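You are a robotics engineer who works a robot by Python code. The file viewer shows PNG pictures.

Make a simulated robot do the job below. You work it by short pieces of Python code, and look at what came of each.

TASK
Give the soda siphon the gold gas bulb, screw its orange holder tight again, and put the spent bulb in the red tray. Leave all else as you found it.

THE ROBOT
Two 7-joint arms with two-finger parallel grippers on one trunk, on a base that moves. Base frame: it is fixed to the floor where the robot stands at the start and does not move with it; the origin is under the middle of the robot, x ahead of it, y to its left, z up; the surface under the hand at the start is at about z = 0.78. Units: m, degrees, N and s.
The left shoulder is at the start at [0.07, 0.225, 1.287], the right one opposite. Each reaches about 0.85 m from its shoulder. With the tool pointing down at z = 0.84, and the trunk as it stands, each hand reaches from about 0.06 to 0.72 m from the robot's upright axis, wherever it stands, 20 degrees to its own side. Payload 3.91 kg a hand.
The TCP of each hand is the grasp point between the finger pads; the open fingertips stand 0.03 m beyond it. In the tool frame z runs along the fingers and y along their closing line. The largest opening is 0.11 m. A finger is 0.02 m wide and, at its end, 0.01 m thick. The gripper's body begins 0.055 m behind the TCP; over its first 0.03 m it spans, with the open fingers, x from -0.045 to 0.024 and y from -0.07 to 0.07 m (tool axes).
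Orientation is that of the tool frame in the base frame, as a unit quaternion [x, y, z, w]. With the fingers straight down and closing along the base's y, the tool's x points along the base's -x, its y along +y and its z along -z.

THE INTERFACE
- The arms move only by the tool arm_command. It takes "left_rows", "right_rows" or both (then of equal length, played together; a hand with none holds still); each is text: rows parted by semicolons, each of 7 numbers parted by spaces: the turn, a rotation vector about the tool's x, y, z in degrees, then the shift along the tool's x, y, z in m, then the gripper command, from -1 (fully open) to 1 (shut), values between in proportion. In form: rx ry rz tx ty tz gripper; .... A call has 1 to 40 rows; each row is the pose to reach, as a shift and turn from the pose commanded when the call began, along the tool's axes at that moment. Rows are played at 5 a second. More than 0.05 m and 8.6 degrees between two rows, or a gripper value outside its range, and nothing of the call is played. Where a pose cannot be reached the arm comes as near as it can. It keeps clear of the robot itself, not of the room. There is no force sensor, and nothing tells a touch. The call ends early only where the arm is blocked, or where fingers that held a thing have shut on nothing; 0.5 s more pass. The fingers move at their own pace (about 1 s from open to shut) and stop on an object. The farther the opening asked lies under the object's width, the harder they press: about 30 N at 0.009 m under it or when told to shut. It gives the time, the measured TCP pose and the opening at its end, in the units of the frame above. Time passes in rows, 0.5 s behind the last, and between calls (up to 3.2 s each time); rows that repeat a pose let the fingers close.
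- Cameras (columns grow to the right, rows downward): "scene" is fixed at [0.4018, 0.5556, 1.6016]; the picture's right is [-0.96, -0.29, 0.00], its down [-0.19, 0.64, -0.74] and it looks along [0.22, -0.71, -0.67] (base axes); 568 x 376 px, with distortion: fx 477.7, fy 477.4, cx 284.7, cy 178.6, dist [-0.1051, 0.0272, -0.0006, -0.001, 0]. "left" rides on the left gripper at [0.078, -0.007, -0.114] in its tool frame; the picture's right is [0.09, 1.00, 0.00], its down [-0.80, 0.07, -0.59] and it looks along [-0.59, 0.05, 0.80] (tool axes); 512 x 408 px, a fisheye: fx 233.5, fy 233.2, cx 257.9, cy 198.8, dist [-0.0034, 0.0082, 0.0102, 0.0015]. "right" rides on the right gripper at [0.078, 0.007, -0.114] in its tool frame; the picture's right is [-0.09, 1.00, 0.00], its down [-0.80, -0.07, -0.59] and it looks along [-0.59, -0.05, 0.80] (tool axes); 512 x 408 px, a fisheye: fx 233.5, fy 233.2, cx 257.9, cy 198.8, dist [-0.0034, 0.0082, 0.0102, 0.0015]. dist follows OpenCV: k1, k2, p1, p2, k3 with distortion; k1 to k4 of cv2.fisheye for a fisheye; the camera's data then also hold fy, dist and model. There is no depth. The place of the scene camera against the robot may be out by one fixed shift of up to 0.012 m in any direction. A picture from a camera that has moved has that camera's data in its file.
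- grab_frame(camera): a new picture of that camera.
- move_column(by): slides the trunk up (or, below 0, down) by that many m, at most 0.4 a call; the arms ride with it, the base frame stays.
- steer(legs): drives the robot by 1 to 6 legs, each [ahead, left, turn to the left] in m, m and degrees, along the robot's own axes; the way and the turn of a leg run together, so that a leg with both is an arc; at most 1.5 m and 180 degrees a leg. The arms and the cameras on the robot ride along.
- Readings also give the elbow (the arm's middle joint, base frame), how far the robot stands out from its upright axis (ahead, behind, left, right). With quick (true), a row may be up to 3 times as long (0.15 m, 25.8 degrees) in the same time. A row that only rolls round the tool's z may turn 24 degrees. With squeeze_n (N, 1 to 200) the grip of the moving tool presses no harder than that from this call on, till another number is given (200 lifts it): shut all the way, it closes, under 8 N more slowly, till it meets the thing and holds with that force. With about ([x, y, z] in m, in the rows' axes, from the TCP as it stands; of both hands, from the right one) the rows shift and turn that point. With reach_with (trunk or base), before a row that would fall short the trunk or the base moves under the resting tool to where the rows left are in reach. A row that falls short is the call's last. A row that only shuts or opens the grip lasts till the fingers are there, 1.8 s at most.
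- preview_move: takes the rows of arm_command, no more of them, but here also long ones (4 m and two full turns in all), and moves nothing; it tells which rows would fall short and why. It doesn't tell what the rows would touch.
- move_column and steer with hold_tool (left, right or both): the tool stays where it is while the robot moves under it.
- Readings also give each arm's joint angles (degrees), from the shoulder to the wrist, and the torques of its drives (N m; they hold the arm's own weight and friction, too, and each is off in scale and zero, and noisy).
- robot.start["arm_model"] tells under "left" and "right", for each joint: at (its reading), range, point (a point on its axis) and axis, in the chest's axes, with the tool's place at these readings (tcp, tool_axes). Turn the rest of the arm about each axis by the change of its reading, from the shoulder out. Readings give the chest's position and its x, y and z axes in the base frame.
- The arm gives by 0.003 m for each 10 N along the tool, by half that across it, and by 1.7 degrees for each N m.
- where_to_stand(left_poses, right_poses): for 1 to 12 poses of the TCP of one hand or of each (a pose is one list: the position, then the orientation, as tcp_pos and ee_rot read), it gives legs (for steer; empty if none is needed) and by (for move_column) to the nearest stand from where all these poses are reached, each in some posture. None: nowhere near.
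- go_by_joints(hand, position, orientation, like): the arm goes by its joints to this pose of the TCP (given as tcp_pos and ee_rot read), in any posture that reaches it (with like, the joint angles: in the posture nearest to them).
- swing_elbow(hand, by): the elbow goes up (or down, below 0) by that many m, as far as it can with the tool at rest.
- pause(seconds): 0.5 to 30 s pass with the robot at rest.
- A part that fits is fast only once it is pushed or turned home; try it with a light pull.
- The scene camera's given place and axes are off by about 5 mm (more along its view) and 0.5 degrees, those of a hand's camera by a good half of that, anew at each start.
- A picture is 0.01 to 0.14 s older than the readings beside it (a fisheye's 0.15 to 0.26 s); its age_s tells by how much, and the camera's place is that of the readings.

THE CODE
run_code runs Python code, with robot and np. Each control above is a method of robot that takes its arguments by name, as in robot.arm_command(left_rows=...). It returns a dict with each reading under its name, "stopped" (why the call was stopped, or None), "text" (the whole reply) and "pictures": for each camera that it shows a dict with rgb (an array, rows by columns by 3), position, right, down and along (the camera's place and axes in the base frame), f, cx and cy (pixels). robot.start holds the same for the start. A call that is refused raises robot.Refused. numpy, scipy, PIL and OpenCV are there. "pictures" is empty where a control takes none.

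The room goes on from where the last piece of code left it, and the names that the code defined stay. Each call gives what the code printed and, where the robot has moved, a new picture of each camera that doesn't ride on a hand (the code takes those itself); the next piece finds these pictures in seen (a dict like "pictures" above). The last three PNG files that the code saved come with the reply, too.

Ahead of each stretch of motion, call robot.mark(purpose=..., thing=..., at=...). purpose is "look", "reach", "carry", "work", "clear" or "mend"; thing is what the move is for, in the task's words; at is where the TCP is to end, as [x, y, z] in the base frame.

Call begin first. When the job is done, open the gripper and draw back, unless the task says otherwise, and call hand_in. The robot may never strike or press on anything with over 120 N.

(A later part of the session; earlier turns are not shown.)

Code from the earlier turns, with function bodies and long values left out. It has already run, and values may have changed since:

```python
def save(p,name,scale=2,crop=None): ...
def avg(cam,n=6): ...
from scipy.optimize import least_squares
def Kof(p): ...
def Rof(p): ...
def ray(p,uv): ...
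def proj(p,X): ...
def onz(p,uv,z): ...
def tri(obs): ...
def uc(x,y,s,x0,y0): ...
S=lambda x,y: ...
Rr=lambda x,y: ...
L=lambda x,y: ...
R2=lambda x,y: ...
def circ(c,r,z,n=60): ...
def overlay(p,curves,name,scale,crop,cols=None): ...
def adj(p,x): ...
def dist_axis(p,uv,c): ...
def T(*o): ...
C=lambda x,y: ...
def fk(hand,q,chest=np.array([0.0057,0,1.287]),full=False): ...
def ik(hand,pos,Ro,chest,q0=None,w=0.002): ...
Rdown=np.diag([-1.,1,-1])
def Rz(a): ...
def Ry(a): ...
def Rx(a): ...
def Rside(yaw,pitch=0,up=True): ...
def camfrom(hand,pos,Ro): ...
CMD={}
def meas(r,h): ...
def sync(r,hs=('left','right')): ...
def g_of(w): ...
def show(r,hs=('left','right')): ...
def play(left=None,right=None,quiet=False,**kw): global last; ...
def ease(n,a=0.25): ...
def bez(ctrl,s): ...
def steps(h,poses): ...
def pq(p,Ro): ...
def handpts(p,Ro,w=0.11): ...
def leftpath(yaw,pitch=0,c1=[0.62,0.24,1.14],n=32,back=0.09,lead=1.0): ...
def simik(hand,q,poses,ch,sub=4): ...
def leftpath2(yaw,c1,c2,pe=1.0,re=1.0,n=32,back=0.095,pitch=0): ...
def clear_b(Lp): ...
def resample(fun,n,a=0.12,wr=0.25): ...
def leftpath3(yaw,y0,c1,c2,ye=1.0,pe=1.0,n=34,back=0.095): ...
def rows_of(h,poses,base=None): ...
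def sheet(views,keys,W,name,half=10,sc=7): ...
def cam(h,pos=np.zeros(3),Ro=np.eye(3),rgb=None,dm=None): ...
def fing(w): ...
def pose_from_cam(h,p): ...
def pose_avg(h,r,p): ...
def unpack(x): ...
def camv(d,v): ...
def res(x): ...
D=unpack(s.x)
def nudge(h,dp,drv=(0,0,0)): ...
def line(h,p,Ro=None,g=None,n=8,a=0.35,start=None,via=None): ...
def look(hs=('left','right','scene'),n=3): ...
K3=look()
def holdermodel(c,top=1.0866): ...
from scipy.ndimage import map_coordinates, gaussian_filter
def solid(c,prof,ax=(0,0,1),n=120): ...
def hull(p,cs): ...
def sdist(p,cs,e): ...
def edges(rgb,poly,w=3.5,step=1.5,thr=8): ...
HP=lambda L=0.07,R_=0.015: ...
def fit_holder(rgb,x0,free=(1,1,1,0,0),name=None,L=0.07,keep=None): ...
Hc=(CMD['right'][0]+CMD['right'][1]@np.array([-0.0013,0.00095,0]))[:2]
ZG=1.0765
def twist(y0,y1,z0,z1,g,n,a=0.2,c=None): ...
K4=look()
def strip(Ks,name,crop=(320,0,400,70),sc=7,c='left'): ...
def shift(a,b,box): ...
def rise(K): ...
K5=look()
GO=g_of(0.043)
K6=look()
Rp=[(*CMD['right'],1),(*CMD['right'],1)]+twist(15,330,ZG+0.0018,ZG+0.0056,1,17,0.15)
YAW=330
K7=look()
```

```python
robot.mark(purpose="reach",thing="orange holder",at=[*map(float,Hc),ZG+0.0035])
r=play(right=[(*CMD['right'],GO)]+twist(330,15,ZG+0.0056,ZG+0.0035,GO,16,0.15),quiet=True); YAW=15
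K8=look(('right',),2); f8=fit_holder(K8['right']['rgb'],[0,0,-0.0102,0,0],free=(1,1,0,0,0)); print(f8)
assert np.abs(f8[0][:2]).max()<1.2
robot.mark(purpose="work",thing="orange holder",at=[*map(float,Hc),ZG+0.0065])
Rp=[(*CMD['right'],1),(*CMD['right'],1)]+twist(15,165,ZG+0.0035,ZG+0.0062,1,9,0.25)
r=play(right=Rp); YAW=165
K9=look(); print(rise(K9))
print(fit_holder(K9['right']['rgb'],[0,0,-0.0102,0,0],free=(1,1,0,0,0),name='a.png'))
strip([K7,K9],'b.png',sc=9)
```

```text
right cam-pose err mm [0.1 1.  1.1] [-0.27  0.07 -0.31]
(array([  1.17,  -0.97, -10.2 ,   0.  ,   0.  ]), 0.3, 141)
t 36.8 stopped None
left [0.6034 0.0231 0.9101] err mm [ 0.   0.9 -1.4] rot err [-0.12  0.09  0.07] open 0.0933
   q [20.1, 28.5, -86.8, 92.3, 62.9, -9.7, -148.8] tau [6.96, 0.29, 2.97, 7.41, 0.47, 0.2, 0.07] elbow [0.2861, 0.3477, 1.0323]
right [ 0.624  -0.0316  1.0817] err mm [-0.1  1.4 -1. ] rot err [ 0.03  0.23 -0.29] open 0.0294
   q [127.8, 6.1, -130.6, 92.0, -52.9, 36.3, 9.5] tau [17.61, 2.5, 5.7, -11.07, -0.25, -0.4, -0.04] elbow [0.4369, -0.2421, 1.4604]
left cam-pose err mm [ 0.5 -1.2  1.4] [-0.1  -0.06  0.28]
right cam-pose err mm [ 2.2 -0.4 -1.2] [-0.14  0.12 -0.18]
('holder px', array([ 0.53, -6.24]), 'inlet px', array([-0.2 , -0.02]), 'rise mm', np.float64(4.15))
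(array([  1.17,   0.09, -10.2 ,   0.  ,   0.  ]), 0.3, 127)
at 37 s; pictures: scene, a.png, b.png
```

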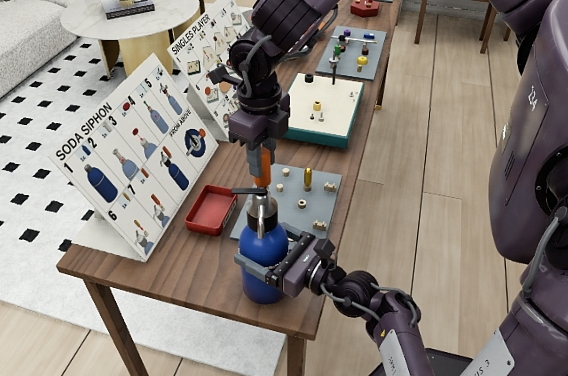

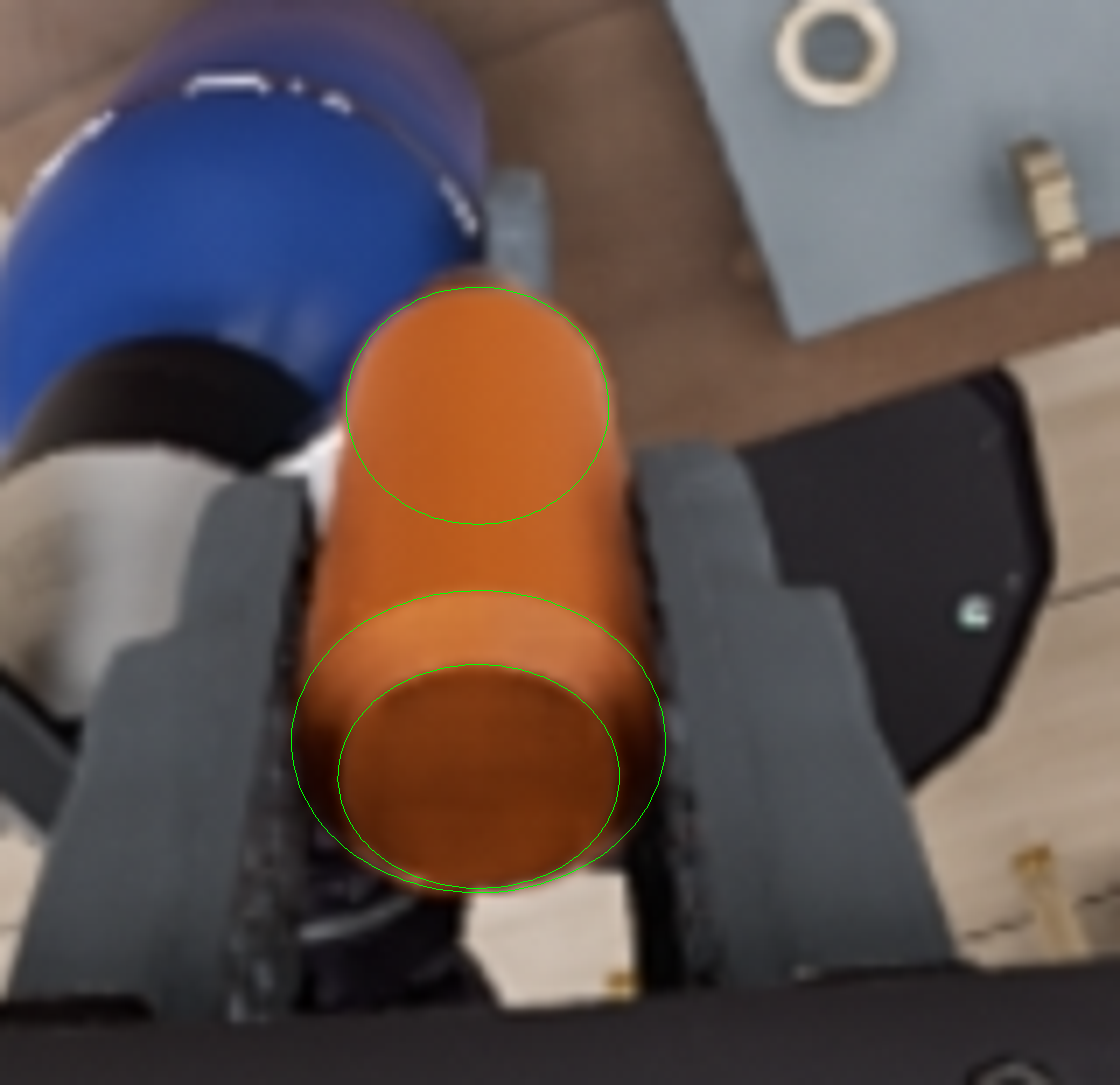

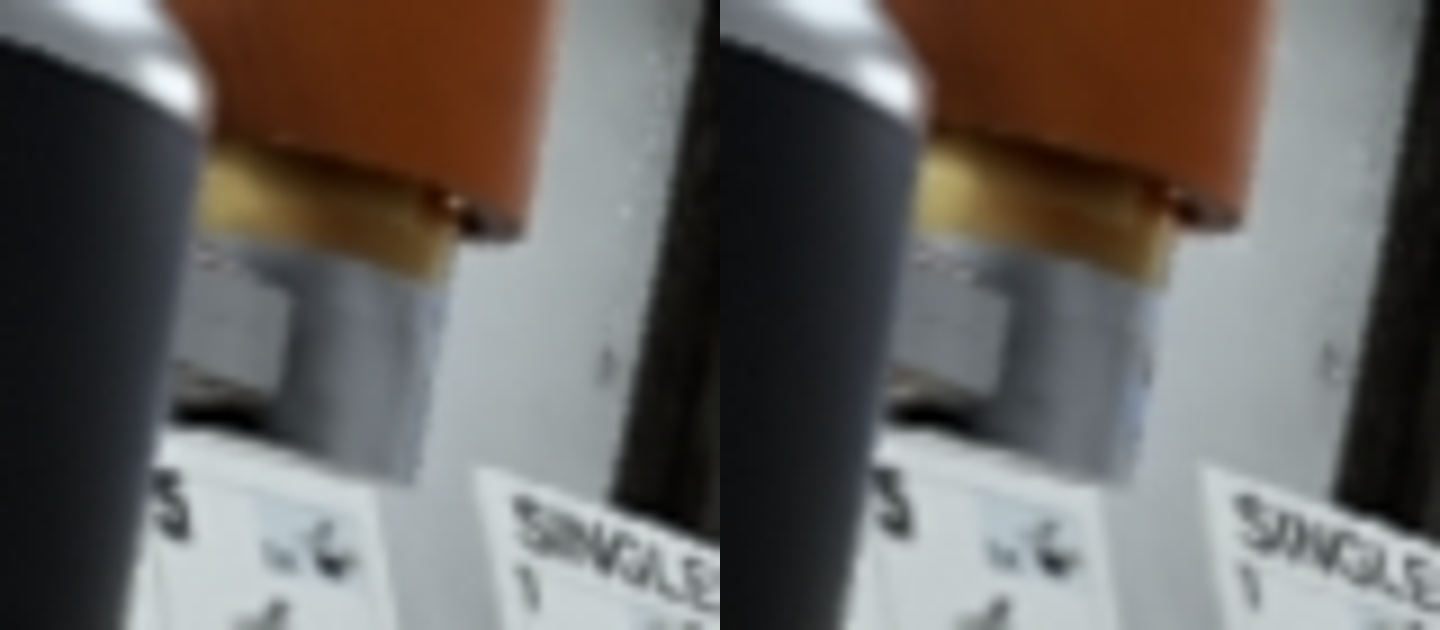

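```python
robot.mark(purpose="work",thing="orange holder",at=[*map(float,Hc),ZG+0.0072])
r=play(right=twist(165,335,ZG+0.0062,ZG+0.0072,1,10,0.25)); YAW=335
K10=look(); print(rise(K10))
print(fit_holder(K10['right']['rgb'],[0,0,-0.0102,0,0],free=(1,1,0,0,0)))
strip([K9,K10],'b.png',sc=9)
```

```text
t 39.5 stopped None
left [0.6039 0.0225 0.912 ] err mm [0.5 0.3 0.5] rot err [-0.06 -0.08  0.15] open 0.0933
   q [20.1, 28.7, -86.9, 92.7, 62.9, -9.8, -148.9] tau [7.03, 0.07, 2.94, 7.36, 0.6, 0.14, 0.04] elbow [0.2848, 0.3517, 1.0292]
right [ 0.6255 -0.0322  1.0823] err mm [ 1.4  0.8 -1.4] rot err [-0.2   0.16  0.04] open 0.0294
   q [130.5, 4.3, -134.0, 92.8, -48.2, 38.4, -158.1] tau [16.0, 3.27, 5.37, -9.5, 0.08, -0.31, -0.04] elbow [0.4279, -0.2335, 1.4662]
left cam-pose err mm [0.3 0.4 0.2] [-0.1  -0.03  0.11]
right cam-pose err mm [ 1.2 -0.2 -0.6] [-0.23  0.14 -0.01]
('holder px', array([ 1.14, -7.6 ]), 'inlet px', array([ 0.11, -0.04]), 'rise mm', np.float64(5.04))
(array([  1.01,   0.07, -10.2 ,   0.  ,   0.  ]), 0.44, 134)
at 39 s; pictures: scene, b.png
```

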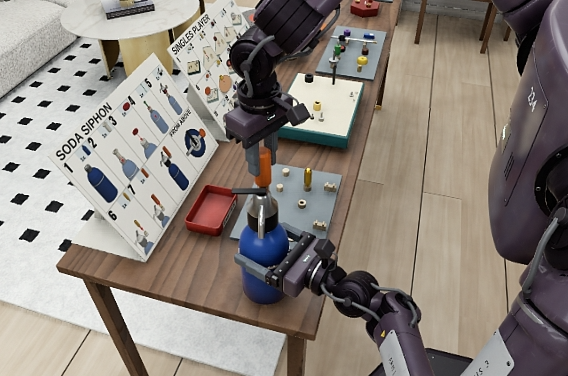

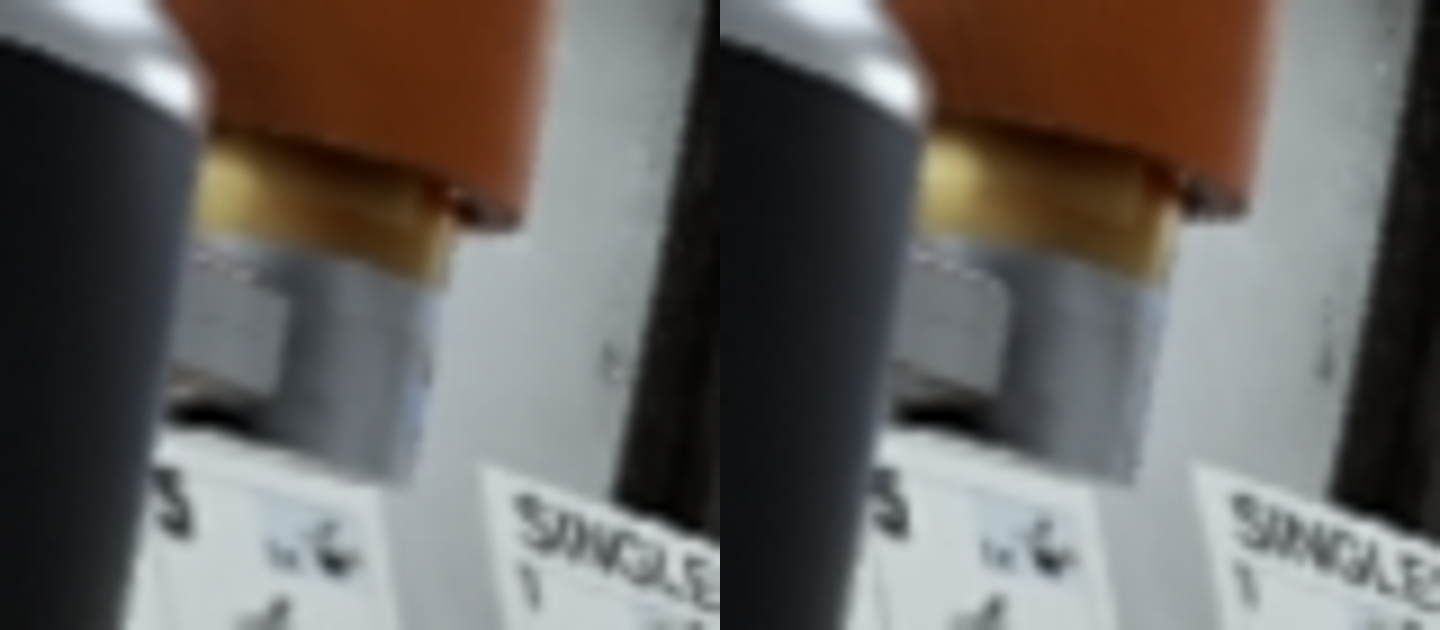

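```python
robot.mark(purpose="reach",thing="orange holder",at=[*map(float,Hc),ZG+0.0053])
r=play(right=[(*CMD['right'],GO)]+twist(335,15,ZG+0.0072,ZG+0.0053,GO,16,0.15)); YAW=15
K11=look(); print(rise(K11))
for fr in ((1,1,0,0,0),(1,1,1,0,0),(1,1,0,1,1)): print(fit_holder(K11['right']['rgb'],[0,0,-0.0102,0,0],free=fr,name='a.png'))
# hand pose from the fixed plate, and from the siphon head, against the first picture at this yaw
for nm,K in (('K6',K6),('K8',K8),('K11',K11)):
    print(nm,'bigpeg',shift(K3['right']['rgb'],K['right']['rgb'],(188,92,220,122)).round(2),'lever',shift(K3['right']['rgb'],K['right']['rgb'],(325,140,356,165)).round(2))
```

```text
t 43.8 stopped None
left [0.6038 0.0224 0.9119] err mm [0.4 0.2 0.4] rot err [ 0.12  0.06 -0.01] open 0.0933
   q [20.1, 28.7, -86.9, 92.5, 62.8, -9.7, -148.8] tau [7.08, -0.52, 3.13, 7.14, 0.84, 0.14, 0.07] elbow [0.2851, 0.3508, 1.0323]
right [ 0.6242 -0.032   1.0831] err mm [0.1 1.  1.3] rot err [-0.08 -0.24 -0.07] open 0.0431
   q [115.8, 11.9, -113.8, 87.6, -73.0, 25.6, 149.2] tau [15.0, 0.32, 6.87, -6.52, -0.06, 0.12, -0.01] elbow [0.4614, -0.27, 1.4114]
left cam-pose err mm [0.2 0.3 0. ] [-0.01 -0.04 -0.01]
right cam-pose err mm [ 0.9  1.5 -0.1] [-0.12 -0.05  0.04]
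('holder px', array([ 1.14, -7.53]), 'inlet px', array([-0.06, -0.05]), 'rise mm', np.float64(4.99))
(array([  2.1 ,  -0.96, -10.2 ,   0.  ,   0.  ]), 0.23, 144)
(array([ 1.73, -0.99, -9.67,  0.  ,  0.  ]), 0.24, 144)
(array([  2.35,  -0.9 , -10.2 ,  -8.24,  -2.3 ]), 0.2, 143)
K6 bigpeg [-0.39 -2.  ] lever [-2.05 -1.9 ]
K8 bigpeg [-0.59 -1.26] lever [-3.8 -4.2]
K11 bigpeg [-0.43 -2.03] lever [-4.61 -7.19]
at 44 s; pictures: scene, a.png
```

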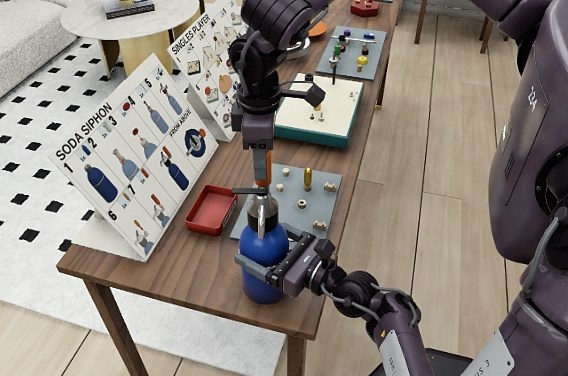

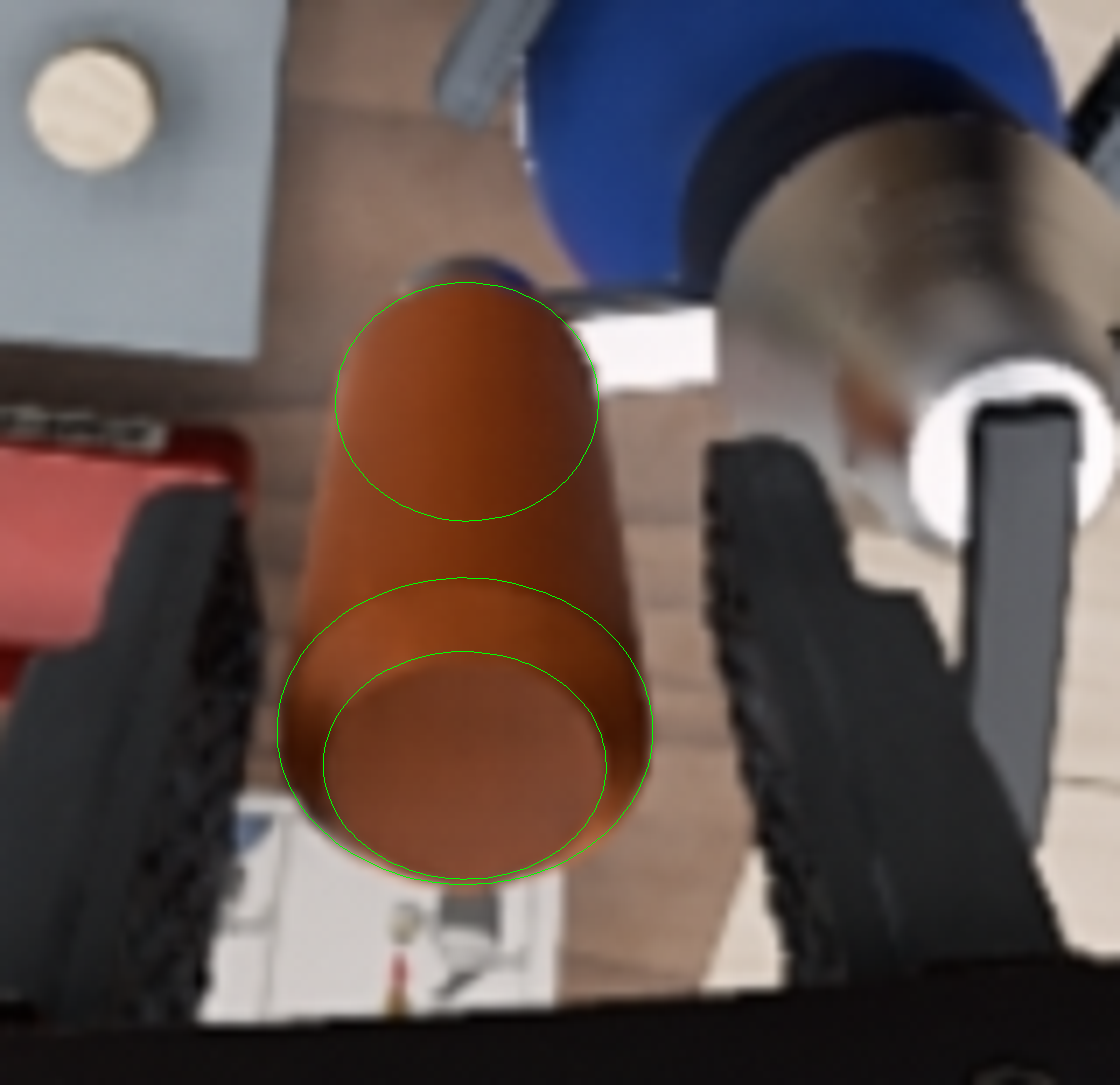

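```python
nudge('right',[0.0005,0.0010,0.0003])
Hc=(CMD['right'][0]+CMD['right'][1]@np.array([0.0018,-0.00097,0]))[:2]; print(Hc)
robot.mark(purpose="work",thing="orange holder",at=[*map(float,Hc),ZG+0.0085])
p=np.array([*Hc,ZG+0.0053]); Ro=Rz(15)@Rdown
Rp=[(p,Ro,g_of(0.036)),(p,Ro,1),(p,Ro,1)]+twist(15,185,ZG+0.0053,ZG+0.0083,1,10,0.25)
r=play(right=Rp); YAW=185
K12=look()
def shift(a,b,box,ys0=(0.1,-2,-4,-6,-8,-10,-12,-14)):
    A=a.astype(float);B=b.astype(float); ys,xs=np.mgrid[box[1]:box[3],box[0]:box[2]]
    from scipy.ndimage import spline_filter
    Bs=[spline_filter(B[...,k],3,mode='nearest') for k in range(3)]
    ref=A[ys,xs].reshape(-1,3)
    def f(d):
        w=np.stack([map_coordinates(Bs[k],[ys+d[1],xs+d[0]],order=3,mode='nearest',prefilter=False).ravel() for k in range(3)],1)
        return np.concatenate([(w[:,k]-w[:,k].mean())/w[:,k].std()-(ref[:,k]-ref[:,k].mean())/ref[:,k].std() for k in range(3)])
    best=min([least_squares(f,[0.1,y0]) for y0 in ys0],key=lambda s:s.cost); return best.x
print(rise(K12))
print(fit_holder(K12['right']['rgb'],[0,0,-0.0102,0,0],free=(1,1,0,0,0)))
strip([K10,K12],'b.png',sc=9)
```

```text
[ 0.62307884 -0.03335403]
t 47.3 stopped None
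left [0.6035 0.0223 0.9119] err mm [0.1 0.1 0.4] rot err [-0.05  0.   -0.19] open 0.0933
   q [20.2, 28.8, -87.0, 92.7, 62.6, -9.7, -148.8] tau [7.28, 0.18, 3.62, 6.87, 1.02, 0.07, 0.1] elbow [0.2857, 0.352, 1.033]
right [ 0.6229 -0.0334  1.0855] err mm [-0.2 -0.   0.7] rot err [-0.    0.11  0.04] open 0.0292
   q [127.7, 6.9, -129.5, 92.1, -54.4, 36.1, -11.6] tau [14.86, 1.7, 4.87, -8.05, 0.0, 0.04, -0.03] elbow [0.4354, -0.2447, 1.4593]
left cam-pose err mm [ 0.8 -0.8  0.2] [ 0.05  0.01 -0.24]
right cam-pose err mm [ 0.5 -1.4 -0.1] [0.01 0.07 0.12]
('holder px', array([  2.01, -10.65]), 'inlet px', array([-0.31, -0.2 ]), 'rise mm', np.float64(6.97))
(array([ -0.02,   0.09, -10.2 ,   0.  ,   0.  ]), 0.43, 118)
at 47 s; pictures: scene, b.png
```

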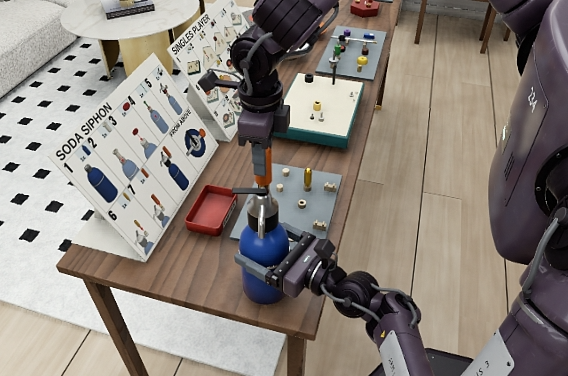

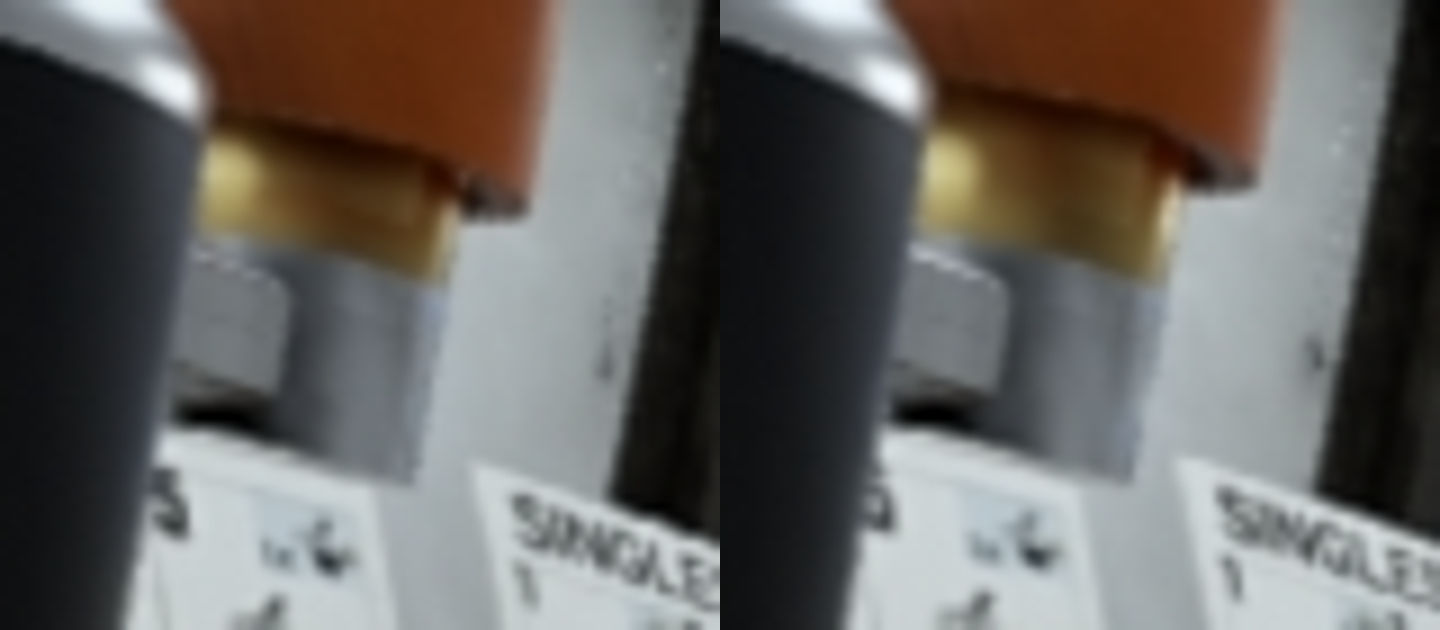

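```python
robot.mark(purpose="carry",thing="orange holder",at=[*map(float,Hc),ZG+0.0143])
r=play(right=twist(185,185,ZG+0.0083,ZG+0.0143,1,2,0.25))
K13=look(); print(rise(K13)); print(shift(K3['left']['rgb'],K13['left']['rgb'],(371,22,384,36),(-18,-20)))
print(fit_holder(K13['right']['rgb'],[0,0,-0.0102,0,0],free=(1,1,0,0,0)))
strip([K12,K13],'b.png',sc=9)
```

```text
t 48.2 stopped None
left [0.6035 0.0223 0.9119] err mm [0.1 0.1 0.4] rot err [ 0.03 -0.01 -0.27] open 0.0933
   q [20.2, 28.9, -87.0, 92.7, 62.6, -9.7, -148.8] tau [7.02, -0.05, 3.35, 7.23, 1.0, 0.14, 0.08] elbow [0.2857, 0.352, 1.033]
right [ 0.6224 -0.0334  1.0909] err mm [-0.7 -0.   0.1] rot err [ 0.11  0.12 -0.07] open 0.0292
   q [128.4, 6.9, -129.3, 92.2, -54.8, 36.8, -11.6] tau [14.62, 1.7, 5.07, -8.15, -0.03, 0.13, -0.06] elbow [0.4367, -0.2463, 1.4643]
left cam-pose err mm [ 0.8 -0.8  0.2] [ 0.05  0.01 -0.22]
right cam-pose err mm [ 0.4 -2.   0.1] [-0.04  0.15  0.01]
('holder px', array([  4.4 , -19.01]), 'inlet px', array([-0.24, -0.19]), 'rise mm', np.float64(12.54))
[  4.56913848 -19.02005571]
(array([  0.21,   0.12, -10.2 ,   0.  ,   0.  ]), 0.35, 126)
at 48 s; pictures: scene, b.png
```

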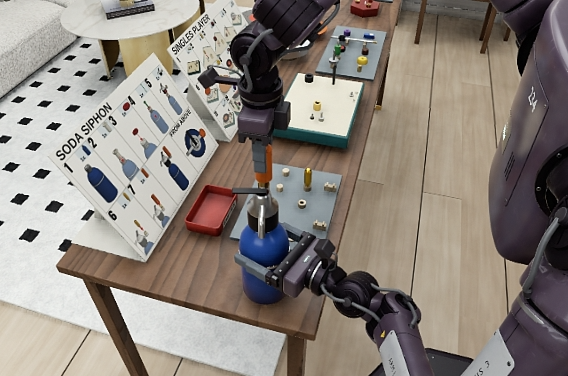

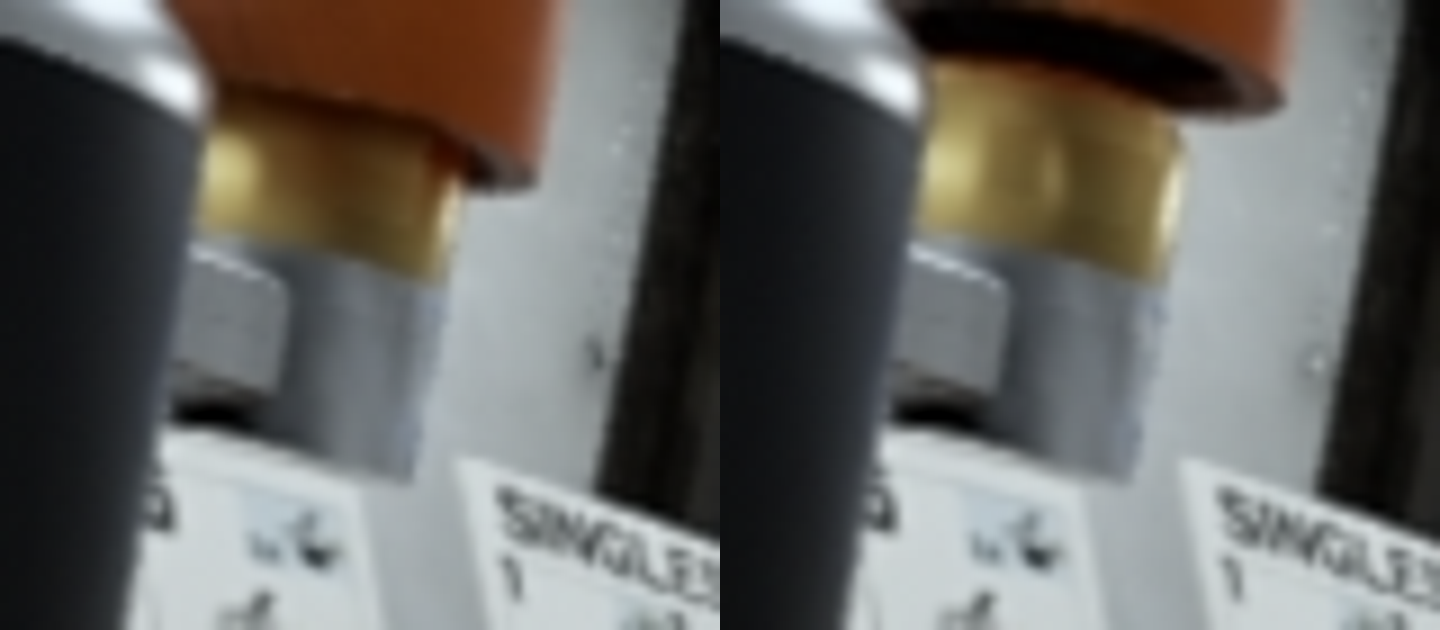

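```python
robot.mark(purpose="carry",thing="orange holder",at=[*map(float,Hc),1.16])
r=play(right=twist(185,185,ZG+0.0143,1.16,1,7,0.3))
K14=look()
print(fit_holder(K14['right']['rgb'],[0,0,-0.0102,0,0],free=(1,1,0,0,0)))
save(K14['right'],'a.png',2.5); strip([K13,K14],'b.png',sc=9); save(K14['scene'],'c.png',8,(215,90,335,230))
```

```text
t 50.1 stopped None
left [0.6035 0.0223 0.9119] err mm [0.1 0.1 0.4] rot err [ 0.03 -0.01 -0.11] open 0.0933
   q [20.2, 28.8, -87.0, 92.7, 62.7, -9.7, -148.8] tau [7.39, 0.35, 3.32, 7.34, 0.96, 0.15, 0.07] elbow [0.2857, 0.352, 1.033]
right [ 0.6218 -0.0346  1.161 ] err mm [-1.3 -1.2  1. ] rot err [ 0.11  0.12 -0.07] open 0.0292
   q [135.6, 7.0, -127.3, 89.8, -60.0, 45.2, -15.2] tau [14.6, 1.72, 4.86, -9.52, -0.03, 0.08, -0.09] elbow [0.4076, -0.2467, 1.4932]
left cam-pose err mm [ 0.8 -0.8  0.2] [ 0.04 -0.03 -0.19]
right cam-pose err mm [ 1.  -0.1  1.2] [ 0.02  0.18 -0.07]
(array([  0.09,   0.  , -10.2 ,   0.  ,   0.  ]), 0.28, 131)
at 50 s; pictures: scene, a.png, b.png, c.png
```

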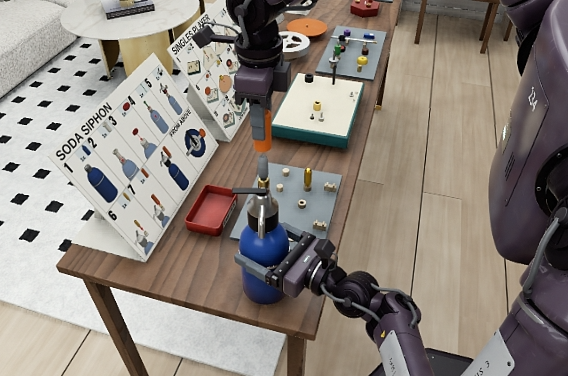

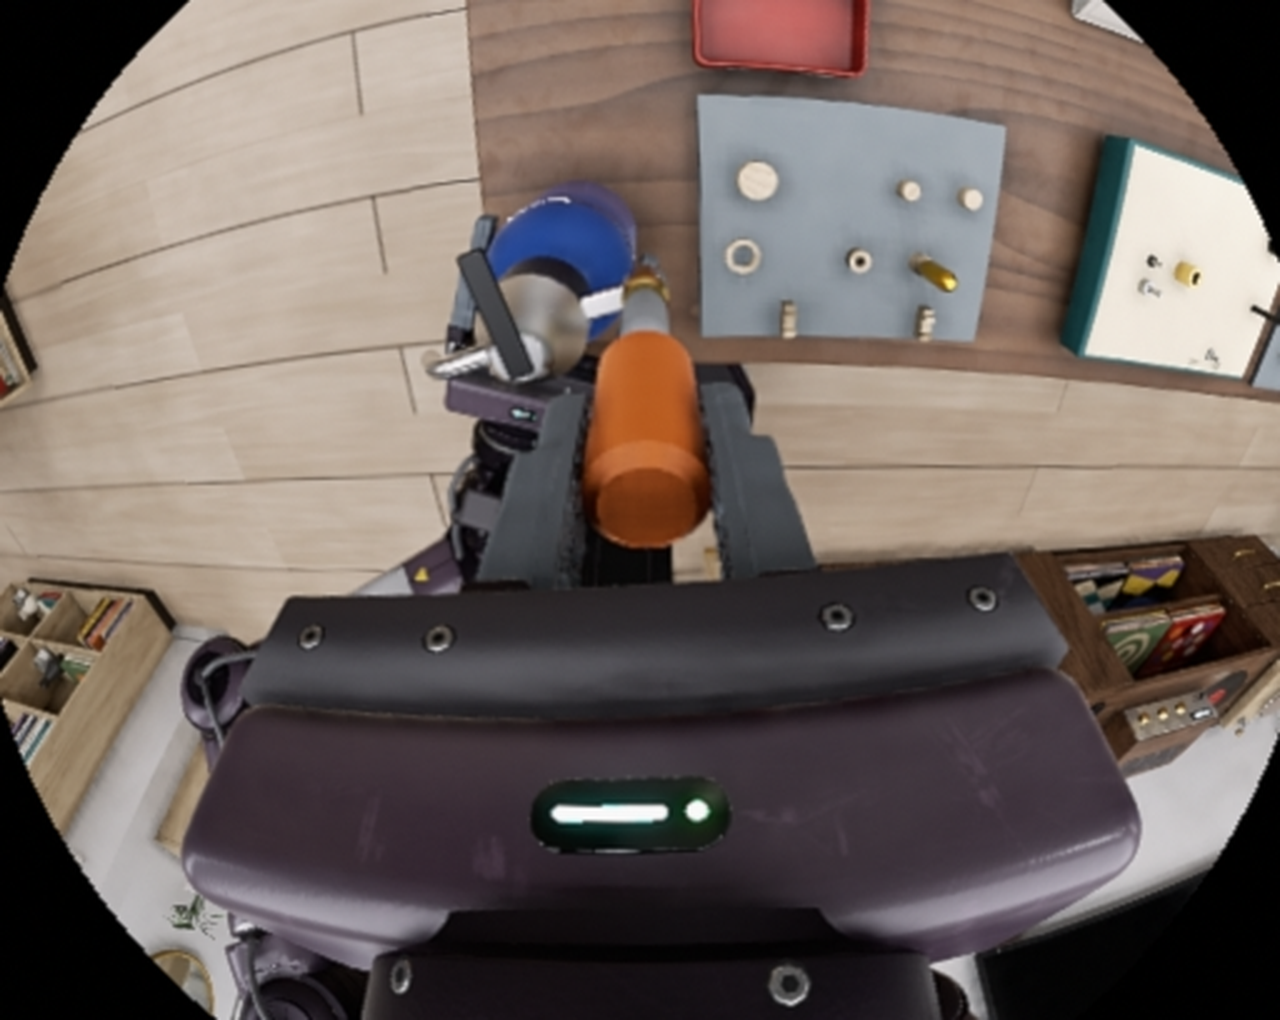

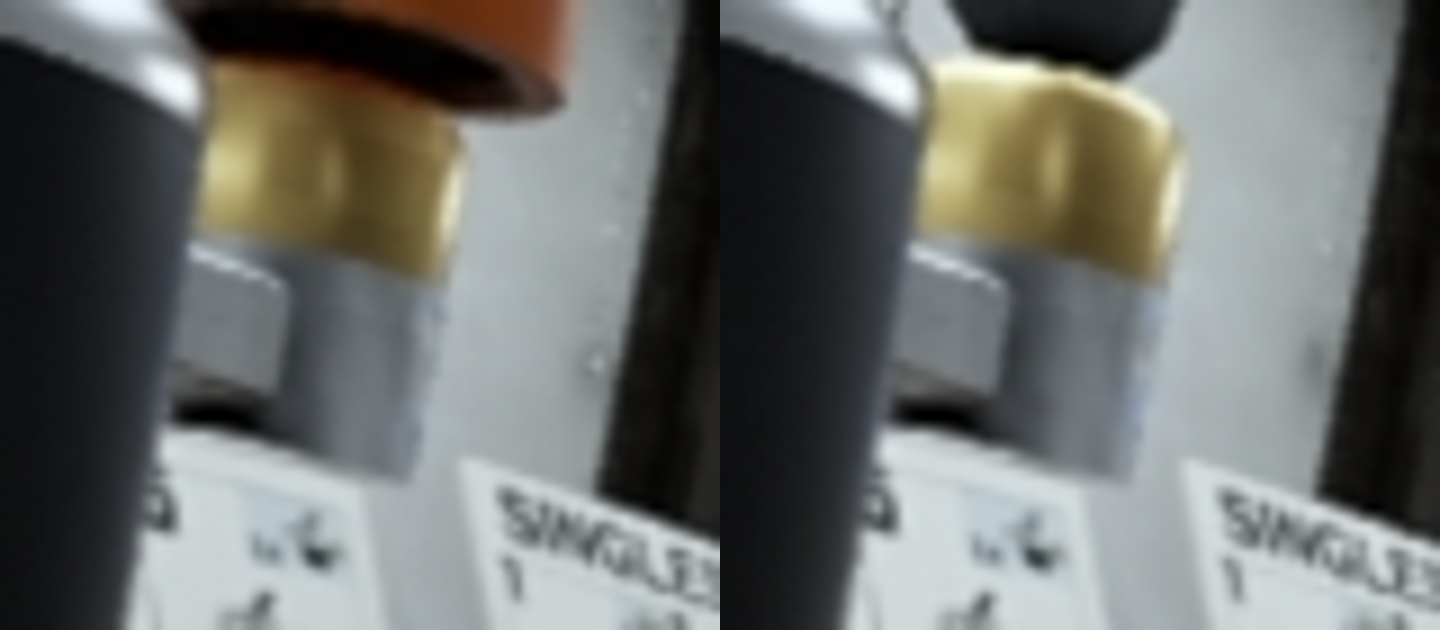

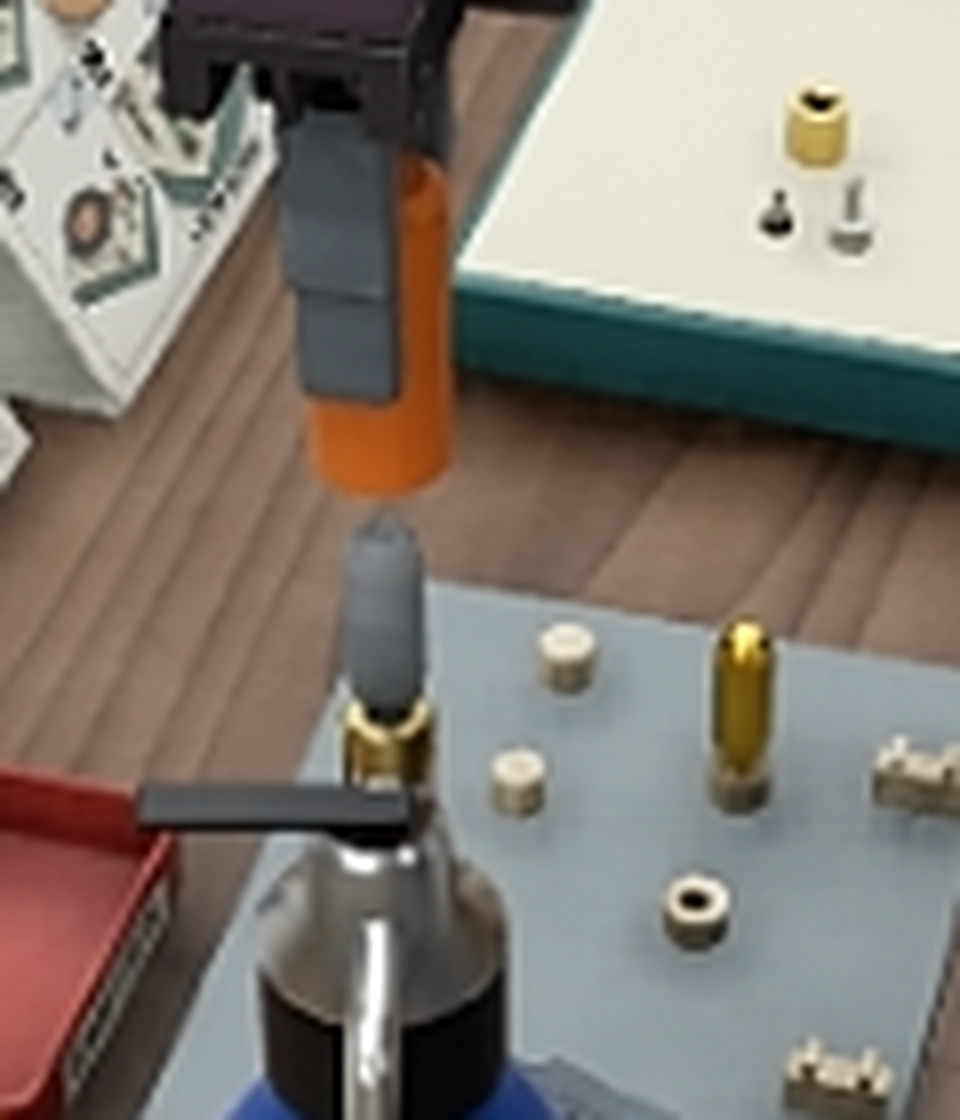

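```python
PEG=D['peg2'].copy()
Rp=line('right',[PEG[0],PEG[1],0.94],Rz(200)@Rdown,n=14,a=0.3,via=[[0.64,-0.17,1.185],[PEG[0],PEG[1],1.08]])
pv=robot.preview_move(right_rows=rows_of('right',Rp+[(np.array([*PEG[:2],0.85]),Rz(200)@Rdown,1)]))['text']; print(pv,steps('right',Rp))
assert 'every row' in pv
robot.mark(purpose="carry",thing="orange holder",at=[float(PEG[0]),float(PEG[1]),0.85])
r=play(right=Rp); YAW=200
K15=look()
print(fit_holder(K15['right']['rgb'],[0,0,-0.0102,0,0],free=(1,1,0,0,0)))
cur=[circ(D[k],0.009,D[k][2]) for k in ('peg1','peg2','ringstand')]+[circ(D['peg2'],0.009,0.7895)]
overlay(K15['right'],cur,'a.png',7,(190,70,370,230))
overlay(K15['scene'],cur+[circ(PEG,0.015,0.88)],'b.png',8,(245,110,345,230));
```

```text
every row is in reach (np.float64(0.03783950137380417), np.float64(1.5291262135922363))
t 54.0 stopped None
left [0.6034 0.0222 0.9119] err mm [ 0.  -0.   0.4] rot err [ 0.04  0.07 -0.09] open 0.0933
   q [20.1, 28.8, -87.0, 92.5, 62.7, -9.6, -148.6] tau [6.94, -0.93, 3.4, 7.25, 0.72, 0.17, -0.01] elbow [0.2868, 0.3525, 1.0319]
right [ 0.6631 -0.2519  0.9413] err mm [-0.1  1.2  1.3] rot err [ 0.    0.   -0.42] open 0.0292
   q [100.8, 37.3, -123.2, 82.8, -64.5, 11.6, -64.0] tau [15.8, -1.0, 7.6, -2.75, 0.09, -0.1, -0.03] elbow [0.434, -0.3945, 1.322]
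left cam-pose err mm [-0.7 -0.7  0.7] [ 0.11 -0.01 -0.15]
right cam-pose err mm [ 0.5 -0.   1.7] [ 0.07  0.04 -0.41]
(array([  0.34,   0.2 , -10.2 ,   0.  ,   0.  ]), 0.32, 134)
at 54 s; pictures: scene, a.png, b.png
```

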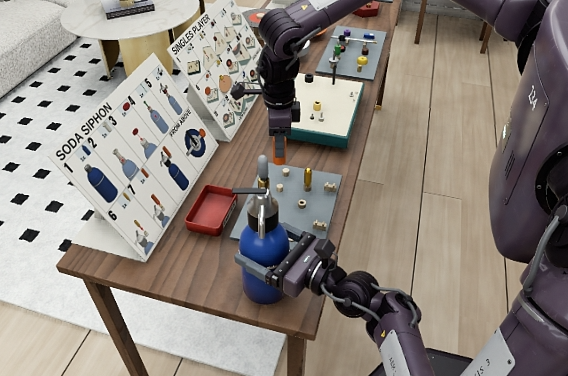

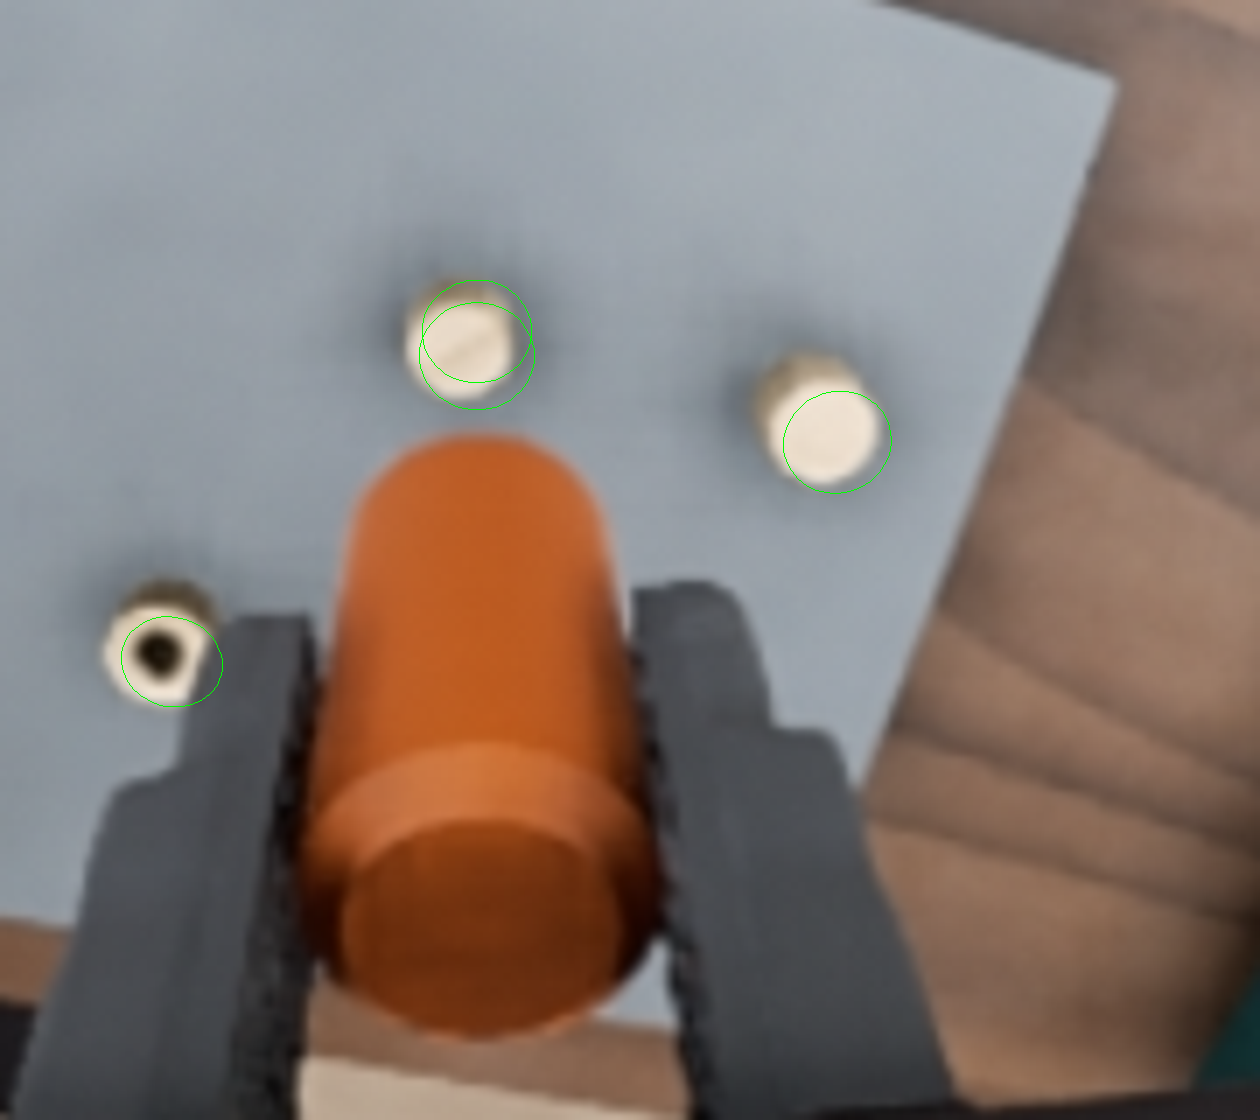

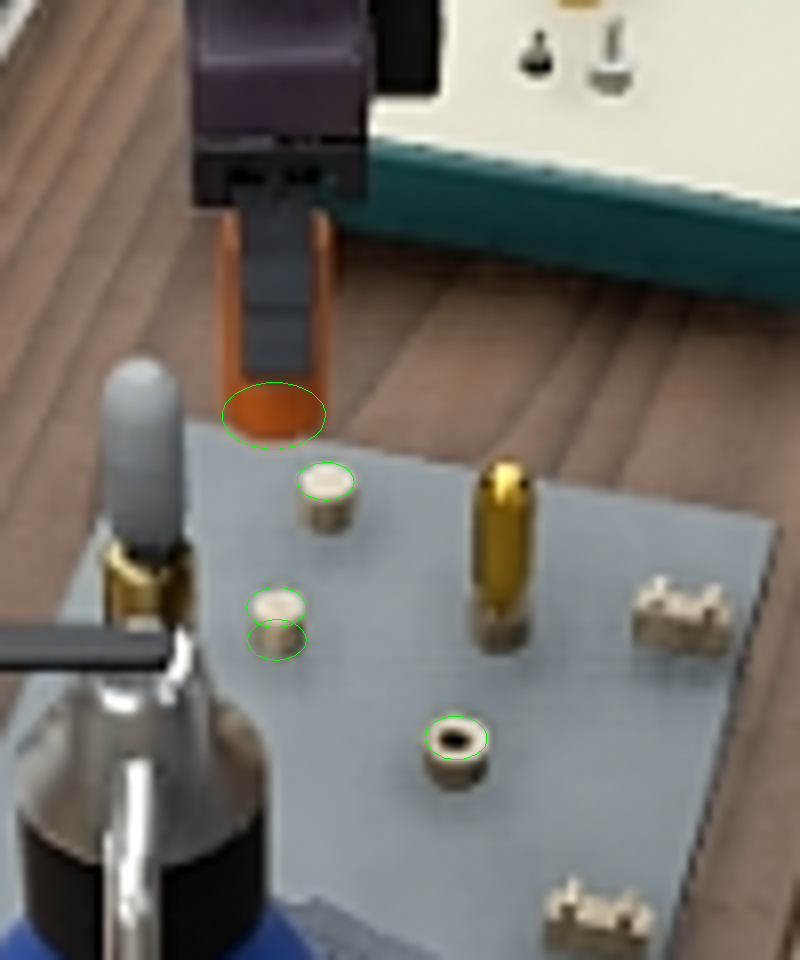

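```python
RAD={'peg1':0.0095,'peg2':0.0087,'ringstand':0.0102,'bigring':0.0168,'bigpeg':0.0185}
def vis(p,X):
    uv=proj(p,X)[0]; return 8<uv[0]<504 and 12<uv[1]<215 and np.hypot(uv[0]-258,uv[1]-199)<245
KV={'K3':K3,'K4':K4,'K5':K5,'K9':K9,'K11':K11,'K14':K14,'K15':K15}
k2=['c1','c2','c3','c4','ringstand','peg1','peg2','bigring','bigpeg']
org2=sheet({k:v['right'] for k,v in KV.items()},k2,D,'a.png',half=13,sc=6)
```

```text
at 54 s; pictures: a.png
```

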